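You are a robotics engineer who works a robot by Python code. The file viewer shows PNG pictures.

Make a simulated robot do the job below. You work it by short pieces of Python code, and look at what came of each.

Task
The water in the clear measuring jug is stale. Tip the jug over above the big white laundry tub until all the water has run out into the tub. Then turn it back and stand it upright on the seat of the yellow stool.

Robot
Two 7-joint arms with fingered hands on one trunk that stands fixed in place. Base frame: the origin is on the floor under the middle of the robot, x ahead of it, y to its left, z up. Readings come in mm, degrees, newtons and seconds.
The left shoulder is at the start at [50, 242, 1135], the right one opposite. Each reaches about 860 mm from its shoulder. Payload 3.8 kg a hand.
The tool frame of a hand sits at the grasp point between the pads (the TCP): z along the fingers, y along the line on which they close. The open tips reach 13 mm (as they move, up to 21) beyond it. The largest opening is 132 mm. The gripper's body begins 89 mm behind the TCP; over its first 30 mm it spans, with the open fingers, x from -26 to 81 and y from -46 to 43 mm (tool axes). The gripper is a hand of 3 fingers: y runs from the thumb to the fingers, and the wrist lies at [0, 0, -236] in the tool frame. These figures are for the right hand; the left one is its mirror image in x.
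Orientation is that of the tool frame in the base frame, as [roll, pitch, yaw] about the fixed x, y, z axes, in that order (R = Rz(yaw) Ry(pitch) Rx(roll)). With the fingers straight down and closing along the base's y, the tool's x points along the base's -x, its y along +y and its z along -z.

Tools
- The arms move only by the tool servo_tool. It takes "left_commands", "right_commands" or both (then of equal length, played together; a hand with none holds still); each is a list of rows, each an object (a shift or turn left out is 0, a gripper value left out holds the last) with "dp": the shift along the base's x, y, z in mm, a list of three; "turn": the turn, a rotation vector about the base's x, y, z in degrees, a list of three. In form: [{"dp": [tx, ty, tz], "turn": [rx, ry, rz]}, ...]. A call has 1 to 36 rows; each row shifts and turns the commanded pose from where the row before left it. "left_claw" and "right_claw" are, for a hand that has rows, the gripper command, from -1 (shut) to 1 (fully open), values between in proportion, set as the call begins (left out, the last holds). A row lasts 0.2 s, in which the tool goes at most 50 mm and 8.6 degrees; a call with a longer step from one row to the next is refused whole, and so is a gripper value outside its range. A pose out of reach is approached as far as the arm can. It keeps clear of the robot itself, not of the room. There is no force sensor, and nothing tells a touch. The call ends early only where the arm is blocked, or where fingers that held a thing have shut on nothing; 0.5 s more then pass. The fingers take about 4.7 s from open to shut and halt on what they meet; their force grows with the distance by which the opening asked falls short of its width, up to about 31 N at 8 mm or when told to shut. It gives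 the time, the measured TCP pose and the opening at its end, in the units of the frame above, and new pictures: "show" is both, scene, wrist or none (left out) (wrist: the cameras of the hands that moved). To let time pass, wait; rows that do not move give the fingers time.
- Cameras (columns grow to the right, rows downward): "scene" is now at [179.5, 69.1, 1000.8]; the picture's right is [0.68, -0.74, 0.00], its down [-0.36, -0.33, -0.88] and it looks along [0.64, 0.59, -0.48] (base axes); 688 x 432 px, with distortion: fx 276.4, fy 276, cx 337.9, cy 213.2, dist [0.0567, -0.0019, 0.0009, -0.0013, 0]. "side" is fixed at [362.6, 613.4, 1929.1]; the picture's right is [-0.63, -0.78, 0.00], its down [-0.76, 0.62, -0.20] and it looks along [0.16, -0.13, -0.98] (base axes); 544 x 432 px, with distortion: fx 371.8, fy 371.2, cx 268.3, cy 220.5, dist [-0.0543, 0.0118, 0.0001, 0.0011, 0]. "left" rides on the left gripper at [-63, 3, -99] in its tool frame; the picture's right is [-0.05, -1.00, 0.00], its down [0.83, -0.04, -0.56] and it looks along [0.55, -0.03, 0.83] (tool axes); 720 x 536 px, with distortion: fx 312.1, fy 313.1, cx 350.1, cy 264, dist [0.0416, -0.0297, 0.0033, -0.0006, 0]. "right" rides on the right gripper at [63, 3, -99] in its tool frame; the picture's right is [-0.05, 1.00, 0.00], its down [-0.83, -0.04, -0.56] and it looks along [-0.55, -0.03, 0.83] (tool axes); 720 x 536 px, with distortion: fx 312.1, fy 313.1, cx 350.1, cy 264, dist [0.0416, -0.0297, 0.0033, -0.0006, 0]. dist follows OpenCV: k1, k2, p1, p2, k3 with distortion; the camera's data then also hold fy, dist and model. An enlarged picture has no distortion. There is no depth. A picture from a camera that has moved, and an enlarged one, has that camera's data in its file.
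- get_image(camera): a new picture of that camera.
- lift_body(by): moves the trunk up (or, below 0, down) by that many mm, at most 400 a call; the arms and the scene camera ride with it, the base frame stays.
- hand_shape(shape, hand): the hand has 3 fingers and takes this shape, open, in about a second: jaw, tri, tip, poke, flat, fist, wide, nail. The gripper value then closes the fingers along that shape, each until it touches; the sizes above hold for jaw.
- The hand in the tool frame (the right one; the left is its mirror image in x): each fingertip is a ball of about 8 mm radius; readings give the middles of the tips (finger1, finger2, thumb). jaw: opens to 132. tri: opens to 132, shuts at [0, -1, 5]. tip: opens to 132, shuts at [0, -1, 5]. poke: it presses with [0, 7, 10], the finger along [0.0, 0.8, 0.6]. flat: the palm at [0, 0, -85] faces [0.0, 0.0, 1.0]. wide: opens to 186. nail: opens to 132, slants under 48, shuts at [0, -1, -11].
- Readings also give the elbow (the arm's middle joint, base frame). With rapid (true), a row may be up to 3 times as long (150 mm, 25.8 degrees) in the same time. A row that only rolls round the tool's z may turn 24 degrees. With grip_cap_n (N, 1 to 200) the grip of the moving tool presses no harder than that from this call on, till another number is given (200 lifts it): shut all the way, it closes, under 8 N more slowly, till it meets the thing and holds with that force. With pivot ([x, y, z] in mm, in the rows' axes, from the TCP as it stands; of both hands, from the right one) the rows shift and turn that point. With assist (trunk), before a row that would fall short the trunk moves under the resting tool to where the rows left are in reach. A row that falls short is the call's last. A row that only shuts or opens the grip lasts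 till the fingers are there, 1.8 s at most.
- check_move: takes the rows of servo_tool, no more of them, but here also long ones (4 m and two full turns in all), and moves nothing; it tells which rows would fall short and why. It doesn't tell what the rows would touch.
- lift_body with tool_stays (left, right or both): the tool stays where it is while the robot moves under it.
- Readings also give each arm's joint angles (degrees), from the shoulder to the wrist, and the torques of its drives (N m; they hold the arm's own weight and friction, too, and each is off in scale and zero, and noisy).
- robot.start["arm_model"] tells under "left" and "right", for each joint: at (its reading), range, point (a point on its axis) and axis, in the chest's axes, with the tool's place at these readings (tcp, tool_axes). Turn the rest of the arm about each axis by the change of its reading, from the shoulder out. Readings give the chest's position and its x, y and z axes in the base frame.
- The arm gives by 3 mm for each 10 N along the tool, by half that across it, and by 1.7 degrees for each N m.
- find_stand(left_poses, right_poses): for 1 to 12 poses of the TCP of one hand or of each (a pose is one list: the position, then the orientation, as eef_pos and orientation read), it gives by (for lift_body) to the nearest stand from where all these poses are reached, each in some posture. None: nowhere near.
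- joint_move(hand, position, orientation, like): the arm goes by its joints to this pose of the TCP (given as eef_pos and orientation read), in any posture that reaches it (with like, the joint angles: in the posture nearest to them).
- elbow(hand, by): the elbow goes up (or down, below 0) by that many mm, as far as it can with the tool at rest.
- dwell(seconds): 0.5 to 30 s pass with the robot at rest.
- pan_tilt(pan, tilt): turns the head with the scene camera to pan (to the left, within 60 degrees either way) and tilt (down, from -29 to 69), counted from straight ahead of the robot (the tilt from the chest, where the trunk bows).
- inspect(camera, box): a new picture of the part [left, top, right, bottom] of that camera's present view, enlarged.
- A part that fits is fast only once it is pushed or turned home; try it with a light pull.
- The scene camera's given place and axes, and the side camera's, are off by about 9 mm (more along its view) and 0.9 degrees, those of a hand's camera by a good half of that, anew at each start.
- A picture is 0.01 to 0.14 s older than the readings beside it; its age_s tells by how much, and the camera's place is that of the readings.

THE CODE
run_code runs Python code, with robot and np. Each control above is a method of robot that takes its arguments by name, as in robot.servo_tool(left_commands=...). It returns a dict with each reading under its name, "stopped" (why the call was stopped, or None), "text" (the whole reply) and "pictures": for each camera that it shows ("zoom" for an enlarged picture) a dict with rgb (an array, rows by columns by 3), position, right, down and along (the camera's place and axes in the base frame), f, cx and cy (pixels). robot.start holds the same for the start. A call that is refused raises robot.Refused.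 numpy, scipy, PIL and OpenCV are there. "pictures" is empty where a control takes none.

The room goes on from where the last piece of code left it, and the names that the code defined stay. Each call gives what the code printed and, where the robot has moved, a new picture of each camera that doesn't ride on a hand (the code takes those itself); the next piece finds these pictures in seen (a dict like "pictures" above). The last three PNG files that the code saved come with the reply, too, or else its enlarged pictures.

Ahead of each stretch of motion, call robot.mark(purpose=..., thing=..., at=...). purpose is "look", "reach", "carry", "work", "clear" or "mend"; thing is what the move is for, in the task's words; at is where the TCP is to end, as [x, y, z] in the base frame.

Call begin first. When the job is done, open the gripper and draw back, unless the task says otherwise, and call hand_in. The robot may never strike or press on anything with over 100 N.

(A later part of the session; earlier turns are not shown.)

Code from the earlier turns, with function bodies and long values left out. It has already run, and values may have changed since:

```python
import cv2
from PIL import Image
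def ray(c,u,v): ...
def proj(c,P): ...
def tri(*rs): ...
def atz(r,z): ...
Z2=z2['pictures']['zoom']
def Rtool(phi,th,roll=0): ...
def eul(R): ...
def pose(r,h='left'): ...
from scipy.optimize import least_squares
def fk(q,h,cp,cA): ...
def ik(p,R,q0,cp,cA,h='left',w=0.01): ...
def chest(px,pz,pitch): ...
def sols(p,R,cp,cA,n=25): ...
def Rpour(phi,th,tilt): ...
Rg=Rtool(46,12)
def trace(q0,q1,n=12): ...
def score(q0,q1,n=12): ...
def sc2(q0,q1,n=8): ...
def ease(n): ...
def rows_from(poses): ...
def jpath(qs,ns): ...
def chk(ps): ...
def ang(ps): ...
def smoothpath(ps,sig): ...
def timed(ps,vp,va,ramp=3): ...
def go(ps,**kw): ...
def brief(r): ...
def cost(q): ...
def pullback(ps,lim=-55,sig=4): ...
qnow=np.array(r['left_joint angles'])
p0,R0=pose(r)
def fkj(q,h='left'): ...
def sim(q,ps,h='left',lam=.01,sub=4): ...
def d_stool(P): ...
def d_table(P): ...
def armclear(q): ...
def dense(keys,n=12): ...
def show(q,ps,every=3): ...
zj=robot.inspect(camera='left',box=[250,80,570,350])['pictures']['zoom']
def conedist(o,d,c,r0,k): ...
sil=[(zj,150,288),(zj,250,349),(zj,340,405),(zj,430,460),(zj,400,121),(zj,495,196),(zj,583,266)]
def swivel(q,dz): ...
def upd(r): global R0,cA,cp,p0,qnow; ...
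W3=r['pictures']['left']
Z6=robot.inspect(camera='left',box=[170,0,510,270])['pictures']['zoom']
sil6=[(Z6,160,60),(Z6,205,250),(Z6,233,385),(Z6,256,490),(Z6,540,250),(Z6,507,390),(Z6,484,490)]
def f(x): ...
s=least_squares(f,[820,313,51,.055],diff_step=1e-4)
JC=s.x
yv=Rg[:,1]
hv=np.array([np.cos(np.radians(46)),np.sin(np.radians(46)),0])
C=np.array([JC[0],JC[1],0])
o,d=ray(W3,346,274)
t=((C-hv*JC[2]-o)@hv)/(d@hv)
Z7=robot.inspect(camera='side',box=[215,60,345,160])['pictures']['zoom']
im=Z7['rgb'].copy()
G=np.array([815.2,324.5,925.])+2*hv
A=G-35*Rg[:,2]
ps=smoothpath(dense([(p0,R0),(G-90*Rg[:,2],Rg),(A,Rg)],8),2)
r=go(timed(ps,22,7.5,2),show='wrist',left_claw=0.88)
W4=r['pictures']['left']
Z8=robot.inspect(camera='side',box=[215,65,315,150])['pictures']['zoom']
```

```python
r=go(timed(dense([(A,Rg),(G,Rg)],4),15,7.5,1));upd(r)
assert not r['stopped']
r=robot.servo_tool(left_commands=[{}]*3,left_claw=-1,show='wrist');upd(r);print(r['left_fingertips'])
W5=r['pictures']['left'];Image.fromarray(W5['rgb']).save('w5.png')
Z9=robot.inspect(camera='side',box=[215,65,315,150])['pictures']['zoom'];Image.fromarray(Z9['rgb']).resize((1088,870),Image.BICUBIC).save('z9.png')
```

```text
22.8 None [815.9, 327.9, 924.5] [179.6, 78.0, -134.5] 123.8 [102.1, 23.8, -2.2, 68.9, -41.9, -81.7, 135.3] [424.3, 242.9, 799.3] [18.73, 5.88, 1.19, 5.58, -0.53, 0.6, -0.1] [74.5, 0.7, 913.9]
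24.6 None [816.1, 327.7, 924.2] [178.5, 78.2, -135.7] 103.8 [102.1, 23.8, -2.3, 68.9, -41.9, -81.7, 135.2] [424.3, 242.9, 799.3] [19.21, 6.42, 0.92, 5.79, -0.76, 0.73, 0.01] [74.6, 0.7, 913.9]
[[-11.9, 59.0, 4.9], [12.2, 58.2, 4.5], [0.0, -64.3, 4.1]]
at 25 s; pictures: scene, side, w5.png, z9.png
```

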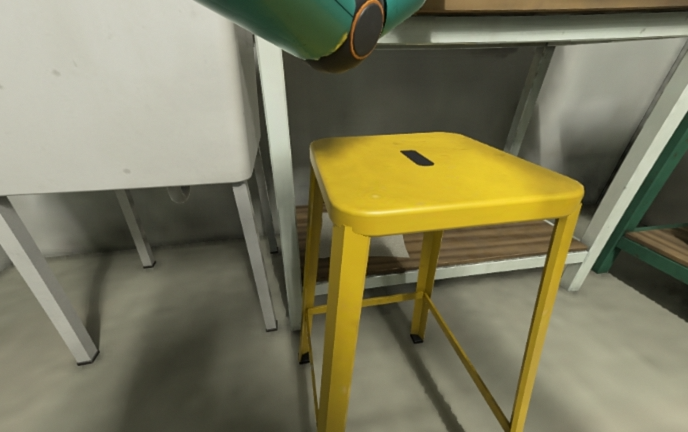

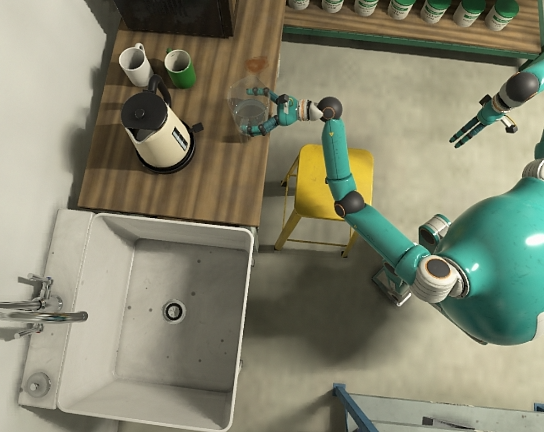

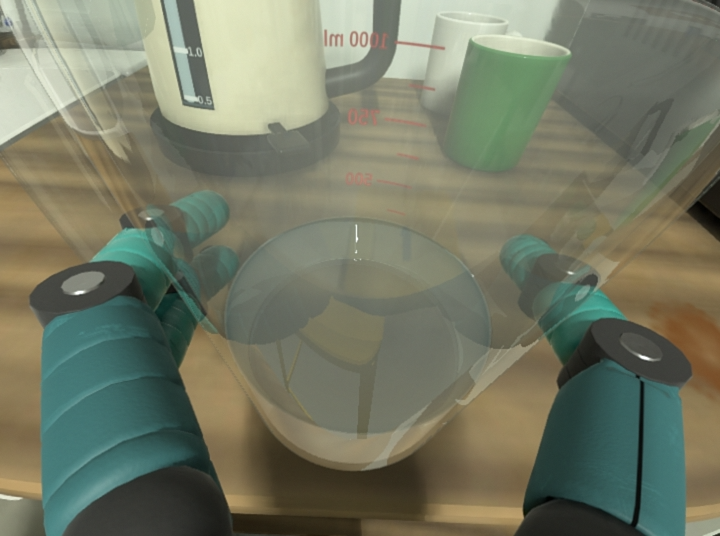

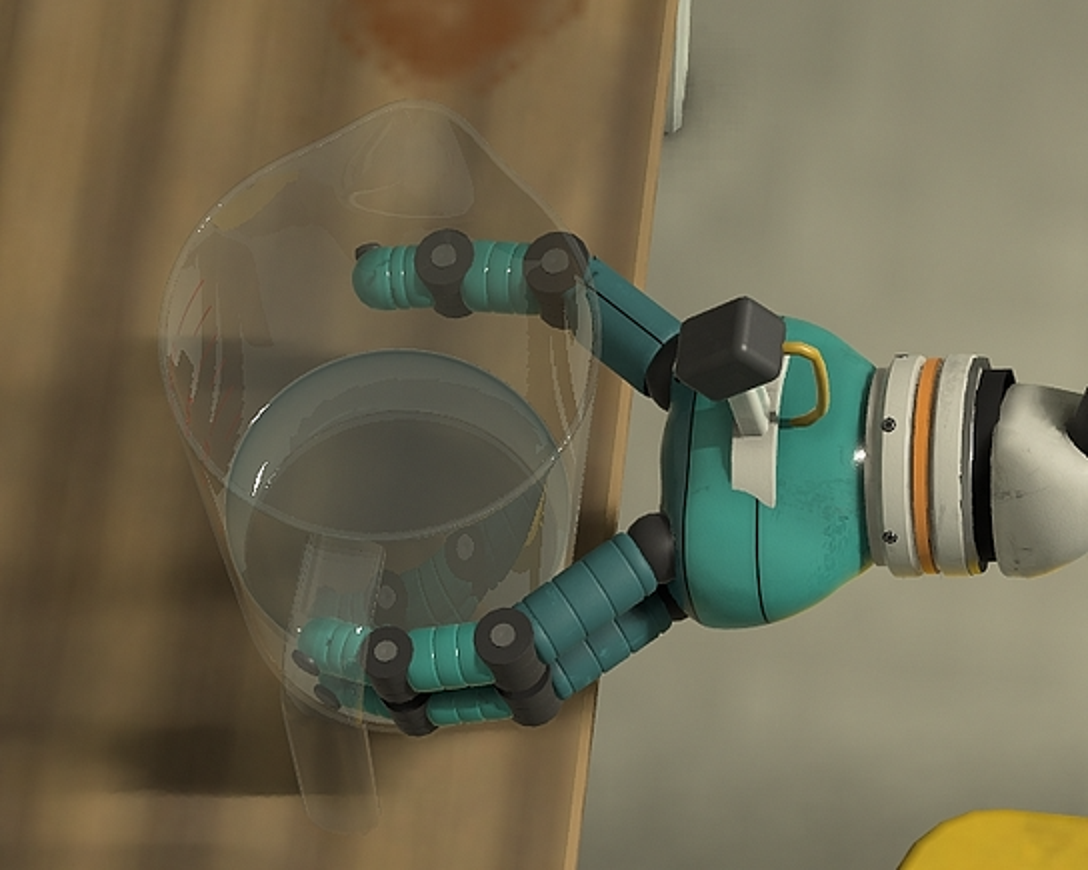

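```python
TUB=np.array([425,915,965.]);PH=52
L1=G+[-6,-6,42]
robot.mark(purpose='carry',thing='clear measuring jug',at=TUB.tolist())
r=go(timed(smoothpath(dense([(G,Rg),(G+[0,0,15],Rg),(L1,Rg)],5),1),14,7.5,2),show='wrist');upd(r);print(r['left_fingertips'])
W6=r['pictures']['left'];Image.fromarray(np.hstack([W5['rgb'],W6['rgb']])).save('w6.png')
carry=smoothpath(dense([(L1,Rg),(np.array([600,590,975.]),Rtool(50,12)),(TUB,Rtool(PH,12))],12),4)
q=show(qnow,carry,3)
def pourpose(a): return (TUB+[0,0,22*np.clip((a-60)/65,0,1)],Rpour(PH,12,a))
q=show(q,[pourpose(a) for a in np.linspace(0,125,11)],2)
print(chk(carry[::2]+[pourpose(a) for a in np.linspace(0,125,11)]))
```

```text
26.1 None [812.0, 320.2, 966.7] [179.7, 78.1, -134.3] 103.9 [106.8, 23.7, -1.7, 68.3, -41.8, -84.0, 131.9] [434.4, 230.9, 826.3] [22.03, 6.22, 0.63, 6.38, -1.2, 1.49, -0.11] [74.9, 0.9, 913.9]
[[-11.9, 59.0, 4.9], [12.2, 58.2, 4.5], [0.0, -64.3, 4.1]]
0 [104.  25.  -0.  75. -41. -86. 128.] tcp [793. 342. 968.] err 0.0 el [430. 250. 811.] (168, 190)
3 [ 95.  31.   5.  91. -36. -90. 120.] tcp [740. 410. 970.] err 0.0 el [412. 296. 780.] (142, 186)
6 [ 88.  37.  13. 102. -29. -92. 113.] tcp [688. 478. 971.] err 0.0 el [390. 341. 761.] (146, 174)
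9 [ 82.  42.  23. 108. -22. -92. 107.] tcp [637. 549. 972.] err 0.0 el [363. 382. 749.] (171, 160)
12 [ 76.  47.  36. 110. -13. -90. 101.] tcp [589. 622. 972.] err 0.0 el [333. 419. 744.] (207, 147)
15 [ 70.  51.  49. 107.  -4. -85.  95.] tcp [543. 700. 971.] err 0.0 el [304. 451. 745.] (246, 135)
18 [ 66.  56.  61.  99.   4. -79.  87.] tcp [498. 780. 969.] err 0.0 el [278. 479. 756.] (285, 124)
21 [ 62.  63.  71.  85.  12. -72.  78.] tcp [454. 861. 967.] err 0.0 el [253. 506. 779.] (318, 113)
23 [ 60.  69.  77.  73.  16. -66.  71.] tcp [425. 915. 965.] err 0.0 el [236. 524. 805.] (334, 110)
0 [ 56.  69.  75.  74.  15. -65.  65.] tcp [425. 915. 965.] err 0.0 el [224. 528. 800.] (337, 110)
2 [ 47.  69.  70.  76.  13. -60.  54.] tcp [425. 915. 965.] err 0.0 el [197. 534. 792.] (346, 108)
4 [ 38.  69.  67.  78.  10. -55.  43.] tcp [425. 915. 966.] err 0.0 el [167. 541. 789.] (356, 105)
6 [ 28.  71.  64.  79.   7. -49.  32.] tcp [425. 915. 974.] err 0.0 el [137. 549. 798.] (368, 104)
8 [ 17.  73.  63.  79.   4. -42.  21.] tcp [425. 915. 983.] err 0.0 el [107. 556. 814.] (382, 101)
9 [ 12.  74.  63.  79.   2. -39.  16.] tcp [425. 915. 987.] err 0.0 el [ 93. 559. 824.] (389, 101)
ok
at 26 s; pictures: scene, side, w6.png
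```

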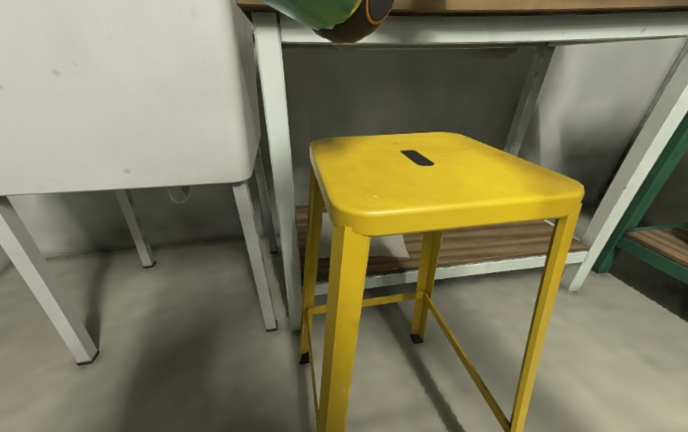

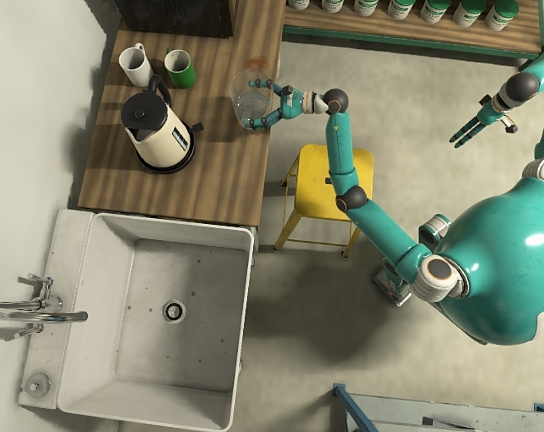

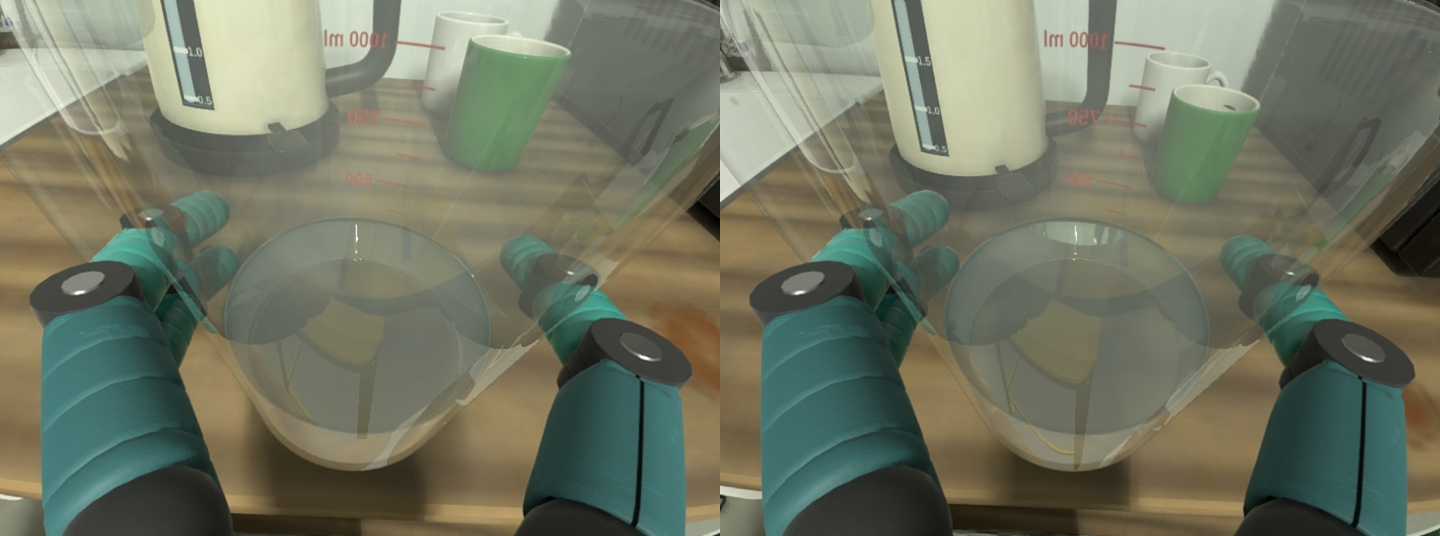

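```python
r=go(timed(carry,36,7.5,5),show='wrist');upd(r)
Image.fromarray(r['pictures']['left']['rgb']).save('w7.png')
z=robot.inspect(camera='side',box=[20,195,320,432])['pictures']['zoom'];im=z['rgb'].copy()
rt=np.array([np.sin(np.radians(PH)),-np.cos(np.radians(PH)),0])
for a in (55,90,125):
    c,s_=np.cos(np.radians(a)),np.sin(np.radians(a));lip=pourpose(a)[0]+rt*(77*c+80*s_)+[0,0,80*c-77*s_];print(a,lip.round())
    u=proj(z,[lip[0],lip[1],500])[0];cv2.circle(im,tuple(int(b) for b in u),4,(255,0,0),-1)
Image.fromarray(im).save('z.png')
```

```text
31.8 None [424.3, 914.5, 962.7] [-179.2, 77.9, -127.1] 103.9 [61.2, 69.1, 76.8, 72.9, 15.2, -66.6, 71.2] [233.8, 523.1, 803.1] [5.84, 20.72, -0.99, 7.31, 0.77, 1.85, -0.15] [74.8, 1.1, 913.5]
55 [511. 847. 948.]
90 [488. 866. 898.]
125 [442. 902. 878.]
at 32 s; pictures: scene, side, w7.png, z.png
```

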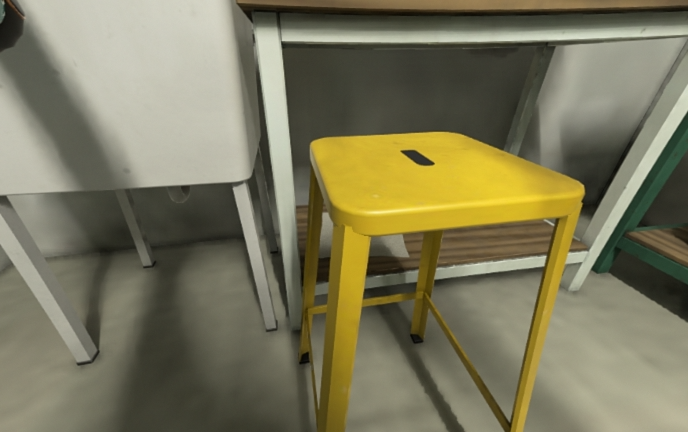

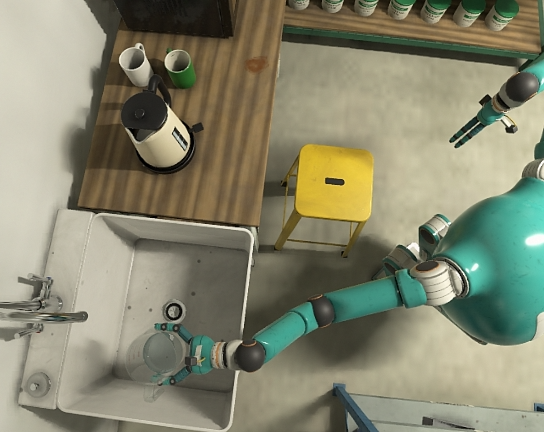

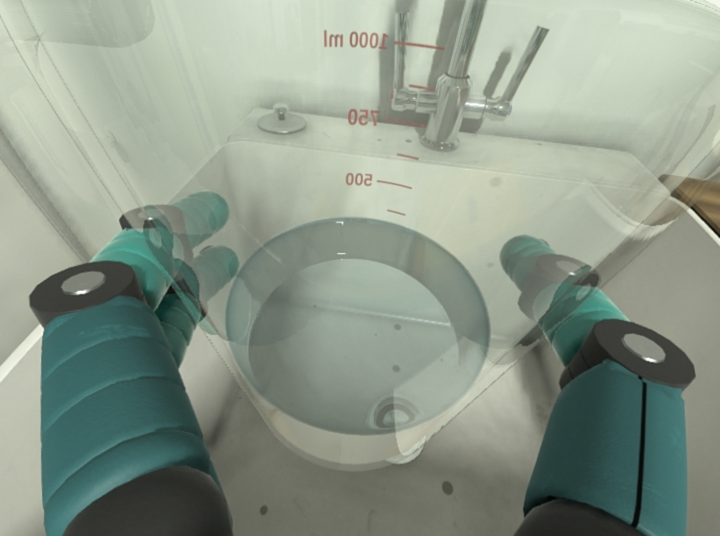

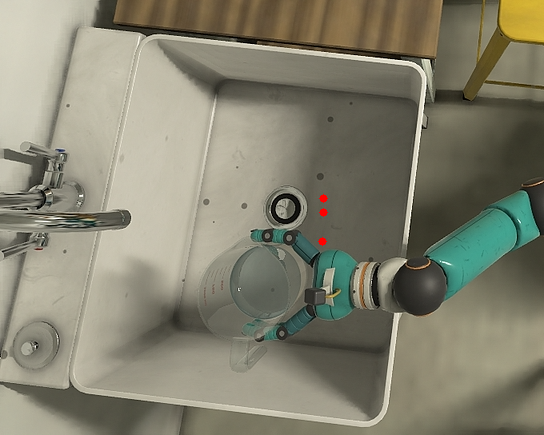

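```python
robot.mark(purpose='work',thing='clear measuring jug',at=pourpose(125)[0].tolist())
a1=np.r_[0,np.cumsum([2,4,6,7,7,7,6,5,4,3]+[2]*12)];print(a1[-1])
r=go([pourpose(a) for a in a1],show='both');upd(r)
Image.fromarray(r['pictures']['left']['rgb']).save('w8.png')
z=robot.inspect(camera='side',box=[60,230,280,420])['pictures']['zoom'];Image.fromarray(z['rgb']).save('z.png')
```

```text
75
36.7 None [425.2, 915.0, 970.8] [93.1, 14.8, 154.6] 103.4 [33.3, 70.4, 64.8, 78.2, 8.4, -51.9, 38.0] [151.6, 544.6, 793.1] [3.84, 20.48, 3.65, 5.9, -0.47, 1.68, -0.09] [73.2, 0.9, 914.4]
at 37 s; pictures: scene, side, w8.png, z.png
```

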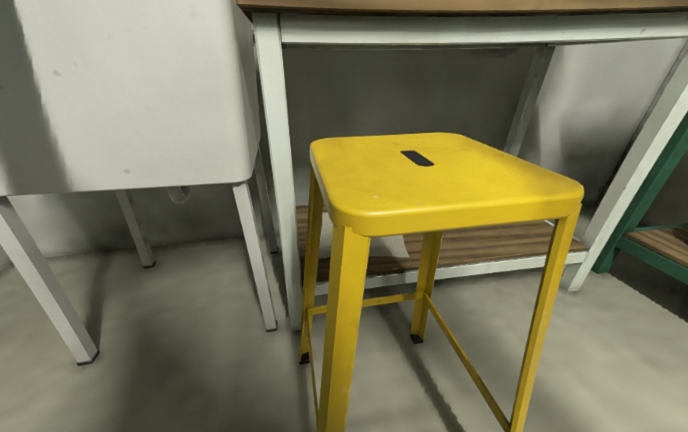

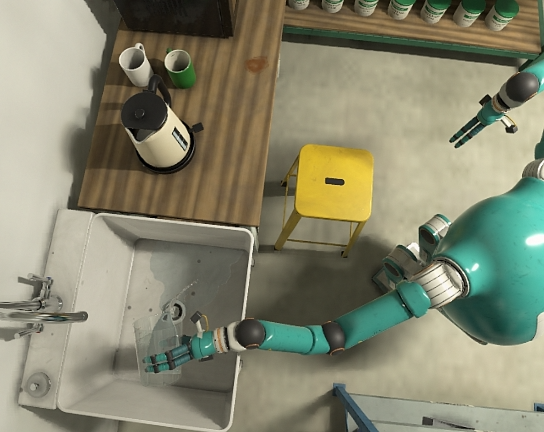

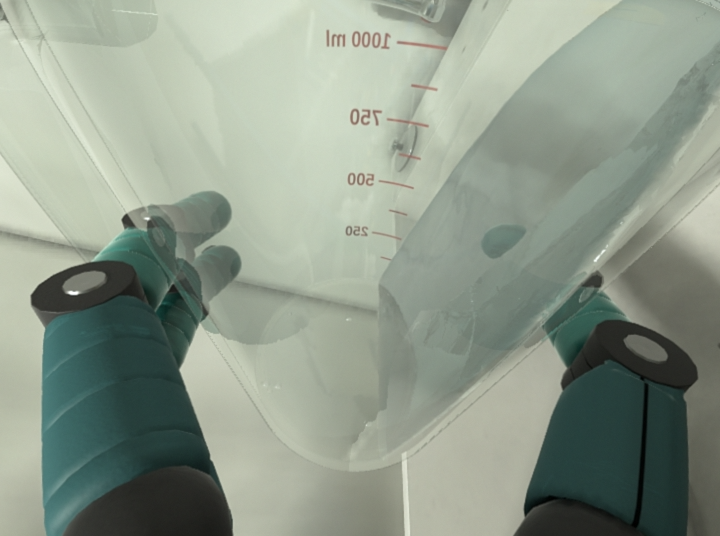

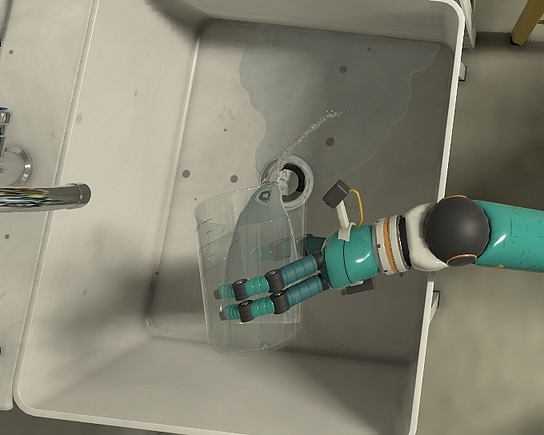

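```python
a2=75+np.r_[0,np.cumsum([2]*7+[3,4,5,6,6,5,4,3])];print(a2[-1])
r=go([pourpose(a) for a in a2]);upd(r)
r=robot.dwell(seconds=1.5);upd(r)
Image.fromarray(robot.get_image(camera='left')['pictures']['left']['rgb']).save('w9.png')
z=robot.inspect(camera='side',box=[100,270,240,400])['pictures']['zoom'];Image.fromarray(z['rgb']).save('z.png')
```

```text
125
43.7 None [425.3, 913.9, 987.4] [81.6, -33.9, 156.9] 103.4 [13.0, 73.7, 62.7, 78.4, 1.8, -39.2, 15.7] [92.9, 559.0, 822.2] [2.6, 16.62, 5.59, 4.27, -0.57, 0.74, -0.01] [73.1, 0.7, 914.4]
45.2 None [425.3, 914.0, 986.9] [81.7, -33.9, 156.9] 103.4 [13.0, 73.6, 62.7, 78.4, 1.8, -39.2, 15.7] [92.9, 559.0, 822.2] [2.01, 17.14, 5.75, 4.07, -0.44, 0.83, -0.04] [73.1, 0.7, 914.4]
at 45 s; pictures: scene, side, w9.png, z.png
```

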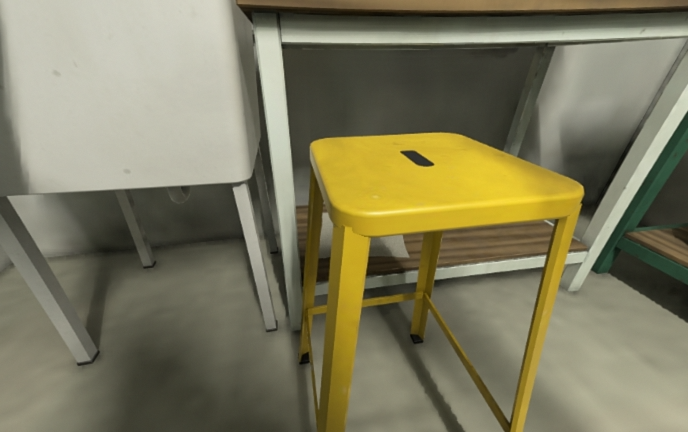

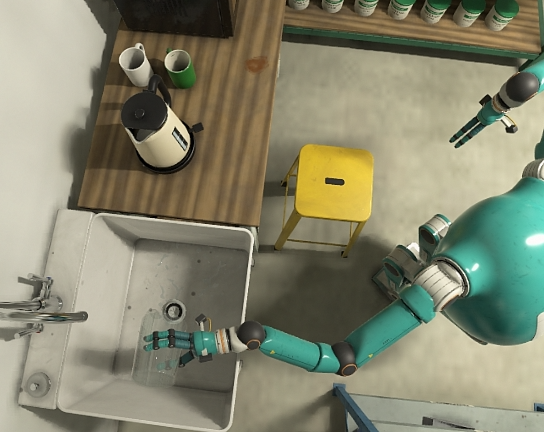

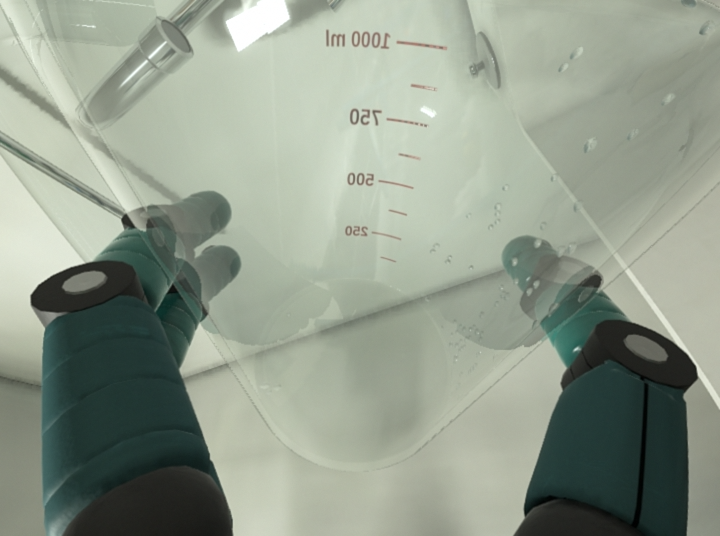

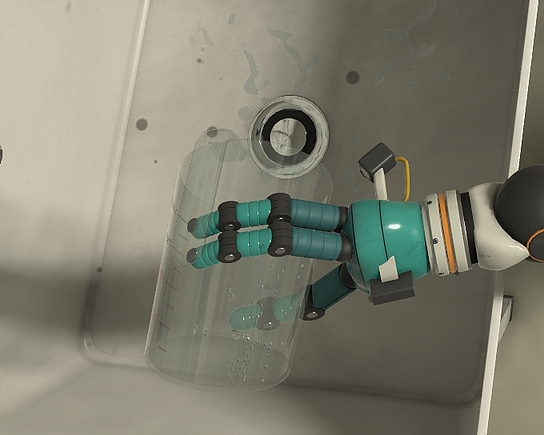

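```python
STL=np.array([533,175,716.])
def jugpts(p,R):
    Rj=R@Rg.T;a=np.linspace(0,2*np.pi,16,endpoint=False)
    X=np.vstack([np.stack([52*np.cos(a),52*np.sin(a),-73+0*a],1),np.stack([56*np.cos(a),56*np.sin(a),0*a],1),np.stack([60*np.cos(a),60*np.sin(a),80+0*a],1),[yv*101+[0,0,-42],yv*101+[0,0,10],yv*101+[0,0,65],-yv*78+[0,0,80]]])
    return X@Rj.T+p
back=[pourpose(a) for a in np.linspace(125,0,21)]
plans={}
for phi in (-40,-50,-60):
    Rs=Rtool(phi,12)
    way=dense([(TUB,Rtool(PH,12)),(np.array([560,590,970.]),Rtool(8,12)),(np.array([560,300,950.]),Rtool(phi+12,12)),(STL+[0,0,140],Rs)],10)+dense([(STL+[0,0,140],Rs),(STL+[0,0,45],Rs)],6)[1:]
    ps=smoothpath(back+way[1:],1.5);plans[phi]=ps
    rest=dense([ps[-1],(STL,Rs),(STL-110*Rs[:,2],Rs)],3)[1:]
    print('phi',phi,'jug-table',min(d_table(jugpts(p,R)).min() for p,R in ps[22:]).round(),chk(ps[:-1:2]+[ps[-1]]+rest[2::3]))
    show(qnow,ps+rest,4)
```

```text
phi -40 jug-table 33.0 ok
0 [ 15.  73.  63.  79.   3. -41.  18.] tcp [425. 915. 985.] err 0.0 el [101. 557. 818.] (386, 101)
4 [ 26.  71.  64.  79.   6. -47.  29.] tcp [425. 915. 976.] err 0.0 el [131. 550. 801.] (372, 103)
8 [ 36.  70.  66.  78.   9. -53.  40.] tcp [425. 915. 968.] err 0.0 el [162. 542. 791.] (359, 105)
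12 [ 46.  69.  69.  77.  12. -59.  50.] tcp [425. 915. 965.] err 0.0 el [192. 534. 791.] (348, 108)
16 [ 55.  69.  73.  75.  14. -64.  62.] tcp [425. 915. 965.] err 0.0 el [220. 528. 798.] (339, 110)
20 [ 61.  66.  76.  81.  19. -72.  69.] tcp [441. 876. 966.] err 0.0 el [241. 515. 790.] (327, 116)
24 [ 63.  58.  72.  98.  30. -86.  71.] tcp [492. 752. 967.] err 0.0 el [259. 491. 758.] (304, 135)
28 [ 67.  53.  64. 109.  41. -94.  74.] tcp [544. 623. 969.] err 0.0 el [283. 464. 742.] (268, 147)
32 [  70.   47.   59.  119.   50. -101.   79.] tcp [560. 503. 964.] err 0.0 el [302. 435. 726.] (230, 166)
36 [  72.   40.   52.  127.   57. -104.   83.] tcp [560. 387. 956.] err 0.0 el [320. 401. 712.] (190, 188)
40 [  73.   33.   44.  133.   61. -104.   86.] tcp [557. 291. 939.] err 0.0 el [328. 362. 693.] (152, 212)
44 [  69.   25.   40.  138.   60. -101.   84.] tcp [546. 238. 903.] err 0.0 el [308. 329. 659.] (136, 235)
48 [ 63.  18.  35. 141.  57. -97.  79.] tcp [536. 190. 864.] err 0.0 el [276. 296. 627.] (129, 250)
52 [ 54.  11.  32. 141.  56. -90.  69.] tcp [533. 175. 808.] err 0.0 el [220. 271. 597.] (132, 253)
56 [ 45.   5.  31. 137.  57. -83.  57.] tcp [533. 175. 746.] err 0.0 el [162. 251. 580.] (139, 253)
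60 [ 35.   6.  40. 141.  70. -83.  53.] tcp [478. 221. 731.] err 0.0 el [105. 275. 576.] (171, 259)
61 [ 31.   8.  46. 143.  77. -85.  54.] tcp [451. 244. 739.] err 0.0 el [ 86. 292. 578.] (202, 263)
phi -50 jug-table 33.0 ok
0 [ 15.  73.  63.  79.   3. -41.  18.] tcp [425. 915. 985.] err 0.0 el [101. 557. 818.] (386, 101)
4 [ 26.  71.  64.  79.   6. -47.  29.] tcp [425. 915. 976.] err 0.0 el [131. 550. 801.] (372, 103)
8 [ 36.  70.  66.  78.   9. -53.  40.] tcp [425. 915. 968.] err 0.0 el [162. 542. 791.] (359, 105)
12 [ 46.  69.  69.  77.  12. -59.  50.] tcp [425. 915. 965.] err 0.0 el [192. 534. 791.] (348, 108)
16 [ 55.  69.  73.  75.  14. -64.  62.] tcp [425. 915. 965.] err 0.0 el [220. 528. 798.] (339, 110)
20 [ 61.  66.  76.  81.  19. -72.  69.] tcp [441. 876. 966.] err 0.0 el [241. 515. 790.] (327, 116)
24 [ 63.  58.  72.  98.  30. -86.  71.] tcp [492. 752. 967.] err 0.0 el [259. 491. 758.] (304, 135)
28 [ 67.  53.  64. 109.  41. -94.  74.] tcp [544. 623. 969.] err 0.0 el [282. 465. 742.] (268, 147)
32 [  70.   47.   60.  116.   53. -101.   77.] tcp [560. 503. 964.] err 0.0 el [302. 438. 729.] (233, 160)
36 [  73.   41.   54.  122.   64. -105.   79.] tcp [560. 387. 956.] err 0.0 el [322. 404. 718.] (193, 173)
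40 [  75.   34.   47.  125.   70. -106.   79.] tcp [557. 291. 939.] err 0.0 el [334. 365. 701.] (153, 186)
44 [  71.   26.   44.  130.   70. -104.   77.] tcp [546. 238. 903.] err 0.0 el [317. 331. 668.] (132, 205)
48 [  66.   18.   39.  134.   69. -101.   73.] tcp [536. 190. 864.] err 0.0 el [290. 298. 637.] (123, 219)
52 [ 58.  12.  37. 133.  67. -97.  63.] tcp [533. 175. 808.] err 0.0 el [243. 273. 606.] (125, 218)
56 [ 50.   6.  37. 130.  67. -92.  51.] tcp [533. 175. 746.] err 0.0 el [194. 254. 587.] (131, 218)
60 [ 43.   9.  46. 131.  79. -95.  48.] tcp [487. 230. 731.] err 0.0 el [153. 284. 581.] (171, 211)
61 [ 41.  12.  51. 132.  85. -97.  49.] tcp [464. 257. 739.] err 0.0 el [142. 303. 582.] (202, 208)
phi -60 jug-table 33.0 ok
0 [ 15.  73.  63.  79.   3. -41.  18.] tcp [425. 915. 985.] err 0.0 el [101. 557. 818.] (386, 101)
4 [ 26.  71.  64.  79.   6. -47.  29.] tcp [425. 915. 976.] err 0.0 el [131. 550. 801.] (372, 103)
8 [ 36.  70.  66.  78.   9. -53.  40.] tcp [425. 915. 968.] err 0.0 el [162. 542. 791.] (359, 105)
12 [ 46.  69.  69.  77.  12. -59.  50.] tcp [425. 915. 965.] err 0.0 el [192. 534. 791.] (348, 108)
16 [ 55.  69.  73.  75.  14. -64.  62.] tcp [425. 915. 965.] err 0.0 el [220. 528. 798.] (339, 110)
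20 [ 61.  66.  76.  81.  19. -72.  69.] tcp [441. 876. 966.] err 0.0 el [241. 515. 790.] (327, 116)
24 [ 63.  58.  72.  98.  30. -86.  71.] tcp [492. 752. 967.] err 0.0 el [259. 491. 758.] (304, 135)
28 [ 67.  53.  65. 108.  41. -94.  74.] tcp [544. 623. 969.] err 0.0 el [282. 465. 742.] (268, 146)
32 [  70.   48.   61.  114.   56. -102.   75.] tcp [560. 503. 964.] err 0.0 el [302. 440. 732.] (235, 155)
36 [  75.   42.   56.  116.   71. -107.   75.] tcp [560. 387. 956.] err 0.0 el [326. 408. 725.] (197, 156)
40 [  77.   35.   49.  117.   79. -108.   73.] tcp [557. 291. 939.] err 0.0 el [341. 368. 711.] (155, 159)
44 [  73.   27.   45.  122.   79. -107.   71.] tcp [546. 238. 903.] err 0.0 el [328. 334. 679.] (130, 172)
48 [  69.   20.   41.  125.   78. -105.   67.] tcp [536. 190. 864.] err 0.0 el [306. 301. 649.] (116, 181)
52 [  62.   14.   40.  125.   76. -102.   58.] tcp [533. 175. 808.] err 0.0 el [266. 280. 618.] (118, 178)
56 [ 55.   9.  39. 122.  74. -99.  46.] tcp [533. 175. 746.] err 0.0 el [223. 264. 597.] (122, 178)
60 [  49.   13.   48.  121.   84. -103.   43.] tcp [497. 237. 731.] err 0.0 el [195. 298. 592.] (166, 159)
61 [  48.   16.   53.  120.   90. -106.   44.] tcp [479. 268. 739.] err 0.0 el [190. 320. 595.] (195, 150)
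at 45 s; pictures: scene, side
```

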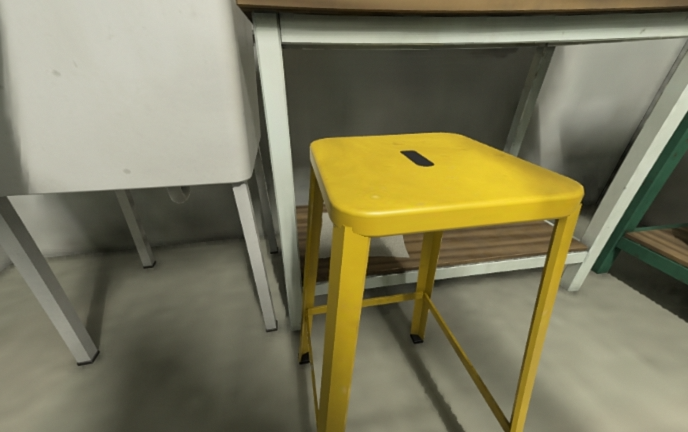

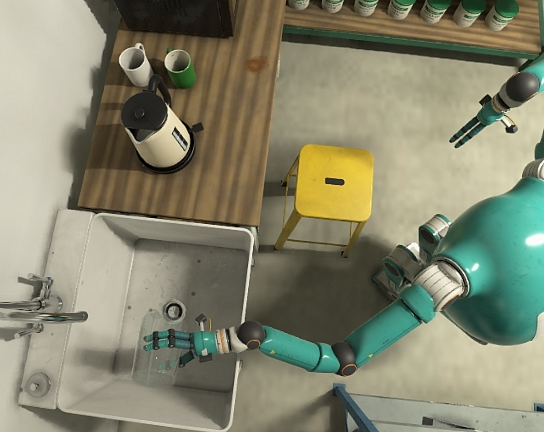

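```python
phi=-50;Rs=Rtool(phi,12)
robot.mark(purpose='work',thing='clear measuring jug',at=TUB.tolist())
r=go(timed(back,30,8.2,2));upd(r);assert not r['stopped']
way=dense([(TUB,Rtool(PH,12)),(np.array([560,590,975.]),Rtool(8,12)),(np.array([560,300,950.]),Rtool(phi+12,12))],10)+dense([(np.array([560,300,950.]),Rtool(phi+12,12)),(STL+[0,0,140],Rs)],6)[1:]+dense([(STL+[0,0,140],Rs),(STL+[0,0,40],Rs)],4)[1:]
way=timed(smoothpath(way,1.5),38,7,4);print(len(way),chk(way),min(armclear(q)[0] for q in sim(qnow,way)))
assert chk(way)=='ok'
robot.mark(purpose='carry',thing='clear measuring jug',at=STL.tolist())
r=go(way,show='both');upd(r)
W10=r['pictures']['left'];Image.fromarray(W10['rgb']).save('w10.png')
Z10=robot.inspect(camera='scene',box=[300,20,560,240])['pictures']['zoom'];Image.fromarray(Z10['rgb']).save('z10.png')
```

```text
49.2 None [424.9, 914.3, 964.3] [179.2, 77.6, -128.8] 103.4 [61.3, 69.6, 76.4, 72.2, 15.1, -66.5, 71.0] [235.0, 524.4, 808.0] [5.76, 17.77, -1.19, 5.61, 0.49, 1.28, -0.06] [73.8, 0.2, 912.4]
29 ok 125
55.1 None [532.8, 175.2, 757.3] [179.6, 77.8, 129.6] 103.4 [46.0, 15.5, 30.6, 130.5, 70.4, -82.8, 57.0] [182.1, 307.3, 591.1] [8.58, 5.34, 0.57, 5.1, 0.74, 1.09, -0.05] [73.4, -0.3, 912.9]
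at 55 s; pictures: scene, side, w10.png, z10.png
```

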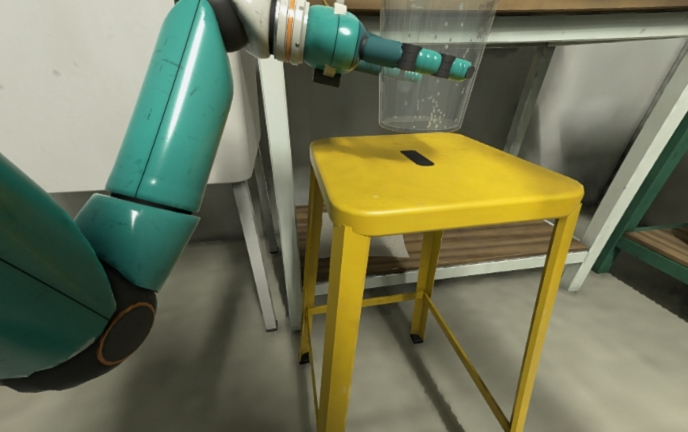

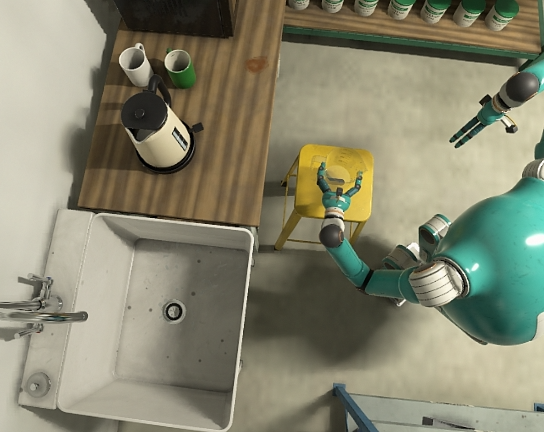

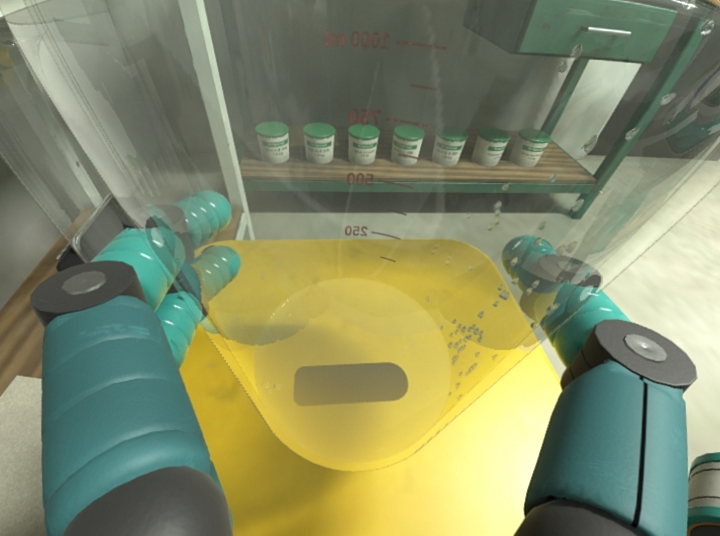

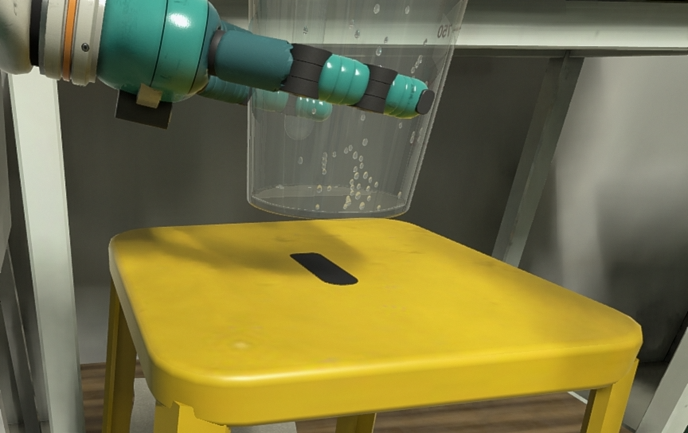

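```python
Wc=dict(W10);Wc['position']=W10['position']+R0@np.array([0,5,-3.])
slot,e=tri(ray(Z10,324,269),ray(Wc,351,384));print('slot',slot,e)
jc=p0+R0@np.array([0,-1.5,-3])
o,d=ray(Z10,328,203);t=((jc-o)[:2]@d[:2])/(d[:2]@d[:2]);jb=o+d*t;print('jug base',jb,'below tcp',p0[2]-jb[2],'gap',jb[2]-slot[2])
o,d=ray(Z10,328,219);t=(((jc-o)[:2]@d[:2])/np.linalg.norm(d[:2])-50)/np.linalg.norm(d[:2]);print('front edge',o+d*t)
print('thumb px',proj(Z10,p0+R0@np.array(r['left_fingertips'][2])))
for v1,v2 in [((248,200),(249,5)),((408,208),(466,5))]:
    o,d1=ray(Z10,*v1);o,d2=ray(Z10,*v2);n=np.cross(d1,d2);print('edge lean',np.degrees(np.arcsin(n[2]/np.linalg.norm(n))))
```

```text
slot [530.4 174.8 639.8] [1.1, 1.1]
jug base [528.95992722 178.88438528 682.67823144] below tcp 74.6217685604048 gap 42.8782314395952
front edge [481.93908362 161.85442571 683.63816482]
thumb px [[415.49756792  71.76738665]]
edge lean 3.782212026017845
edge lean -4.249827097544997
at 55 s; pictures: none, as the robot has not moved
```

```python
robot.mark(purpose='carry',thing='clear measuring jug',at=[533,175,714])
r=robot.servo_tool(left_commands=[{'dp':[0,0,-d]} for d in (5,10,10,8,5,3,1.3,.7)],show='both');upd(r)
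W11=r['pictures']['left'];Image.fromarray(np.hstack([W10['rgb'],W11['rgb']])).save('w11.png')
Z11=robot.inspect(camera='scene',box=[350,80,500,190])['pictures']['zoom'];Image.fromarray(Z11['rgb']).resize((1376,866),Image.BICUBIC).save('z11.png')
```

```text
56.8 None [532.6, 175.5, 713.9] [179.4, 77.8, 129.4] 102.6 [41.5, 12.6, 29.2, 126.9, 70.8, -79.1, 48.7] [155.4, 297.9, 583.7] [6.79, 4.24, 0.39, 5.04, 0.64, 0.69, -0.1] [73.2, -0.3, 913.0]
at 57 s; pictures: scene, side, w11.png, z11.png
```

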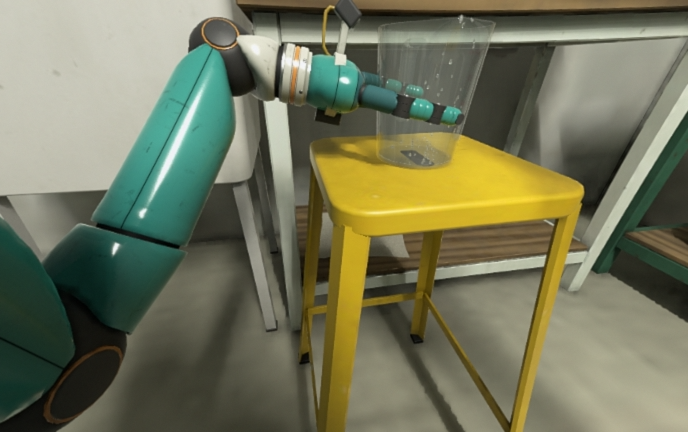

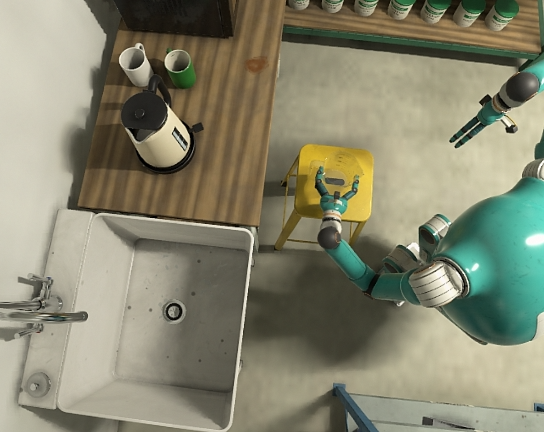

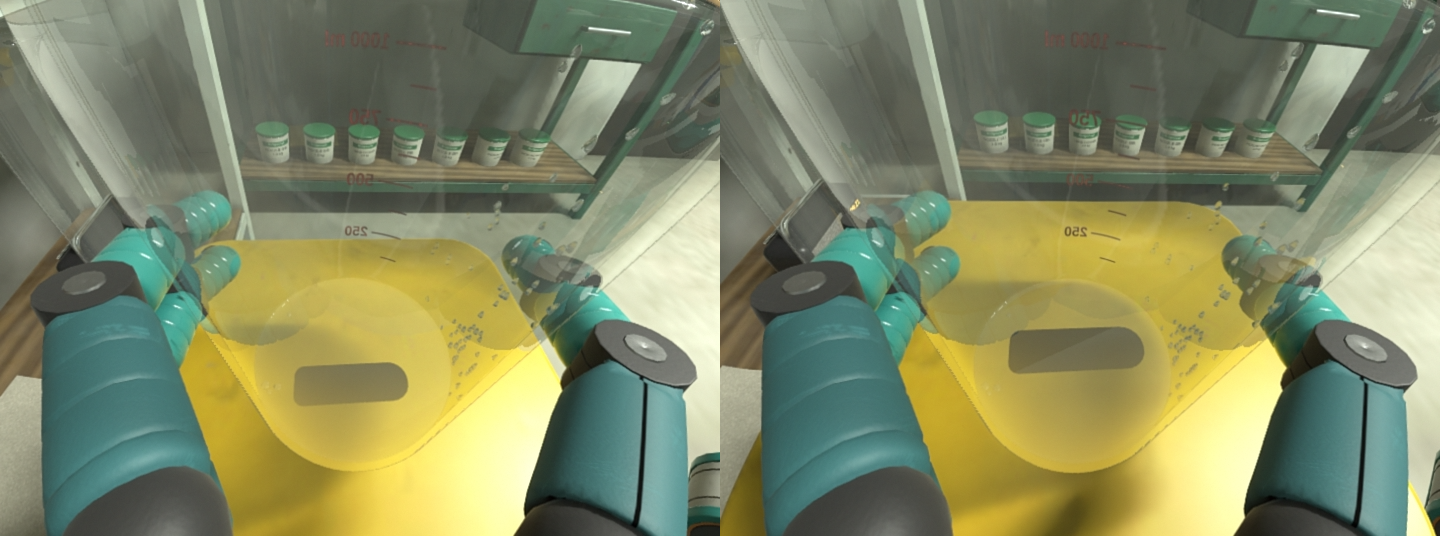

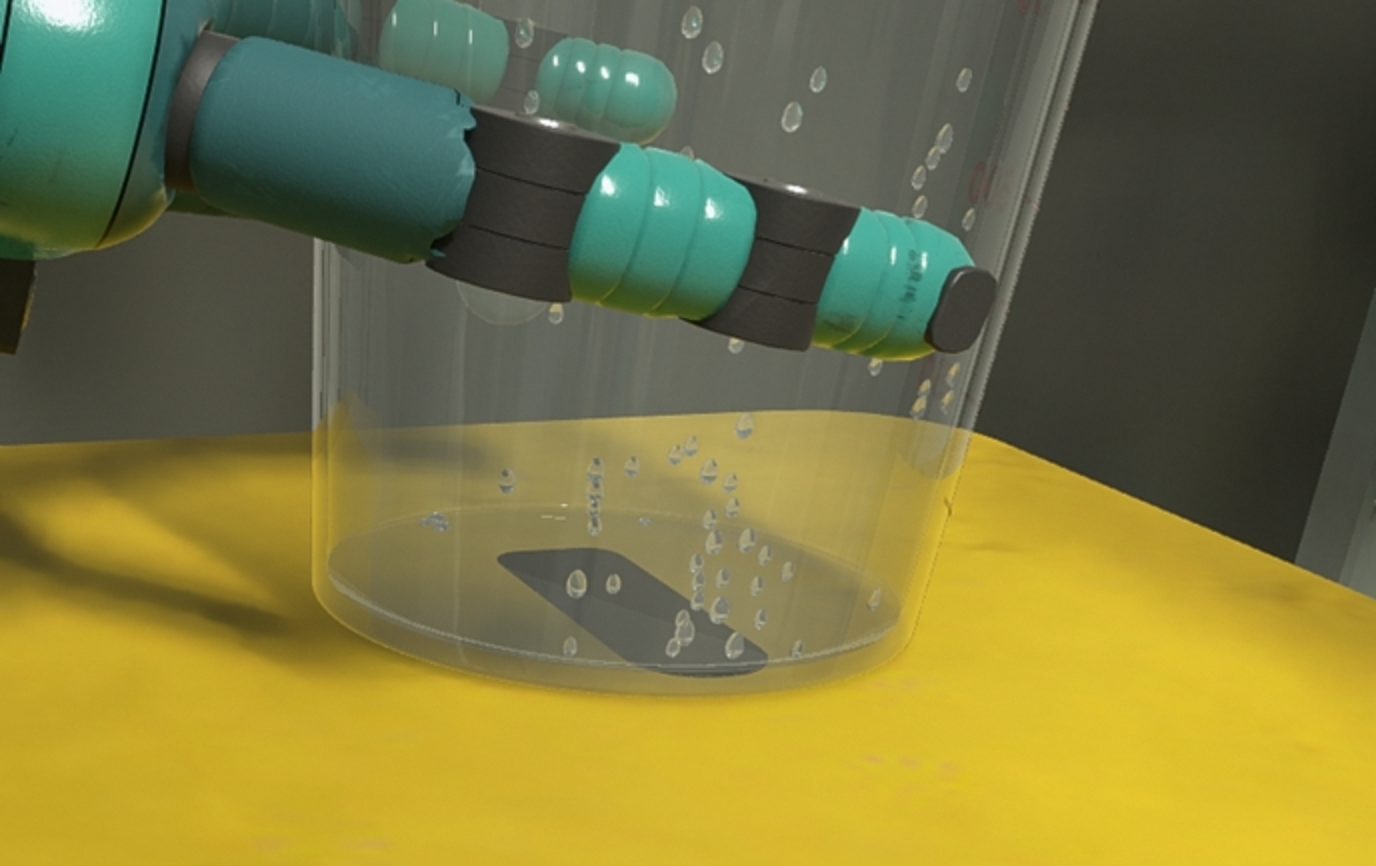

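```python
END=p0-135*Rs[:,2]+[0,0,25]
robot.mark(purpose='clear',thing='clear measuring jug',at=END.round().tolist())
r=robot.servo_tool(left_commands=[{}]*2,left_claw=0.85,show='wrist');upd(r);print(r['left_fingertips'])
Image.fromarray(np.hstack([W11['rgb'],r['pictures']['left']['rgb']])).save('w12.png')
z=robot.inspect(camera='side',box=[290,135,380,215])['pictures']['zoom'];Image.fromarray(z['rgb']).resize((1088,870),Image.BICUBIC).save('z12.png')
out=smoothpath(dense([(p0,Rs),(p0-70*Rs[:,2],Rs),(p0-135*Rs[:,2]+[0,0,25],Rs)],6),1)
show(qnow,out,3);print(chk(out))
```

```text
58.2 None [533.2, 174.8, 713.8] [179.7, 77.8, 129.7] 123.0 [41.5, 12.6, 29.2, 126.9, 70.8, -79.1, 48.7] [151.0, 298.8, 582.4] [7.43, 5.08, 0.34, 5.28, 0.68, 0.68, -0.09] [73.3, -0.3, 912.9]
[[-11.9, 70.0, 5.0], [11.7, 69.9, 5.8], [0.4, -71.1, 3.7]]
0 [ 41.  13.  31. 128.  73. -80.  49.] tcp [526. 184. 716.] err 0.0 el [149. 302. 582.] (124, 217)
3 [ 38.  15.  36. 130.  78. -82.  49.] tcp [504. 210. 724.] err 0.0 el [134. 318. 583.] (148, 214)
6 [ 36.  18.  41. 131.  84. -84.  50.] tcp [482. 235. 735.] err 0.0 el [122. 335. 587.] (178, 211)
9 [ 34.  21.  47. 133.  90. -86.  53.] tcp [462. 260. 754.] err 0.0 el [116. 356. 594.] (214, 208)
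11 [ 33.  23.  51. 133.  94. -88.  54.] tcp [448. 276. 767.] err 0.0 el [111. 370. 599.] (238, 206)
ok
at 58 s; pictures: scene, side, w12.png, z12.png
```

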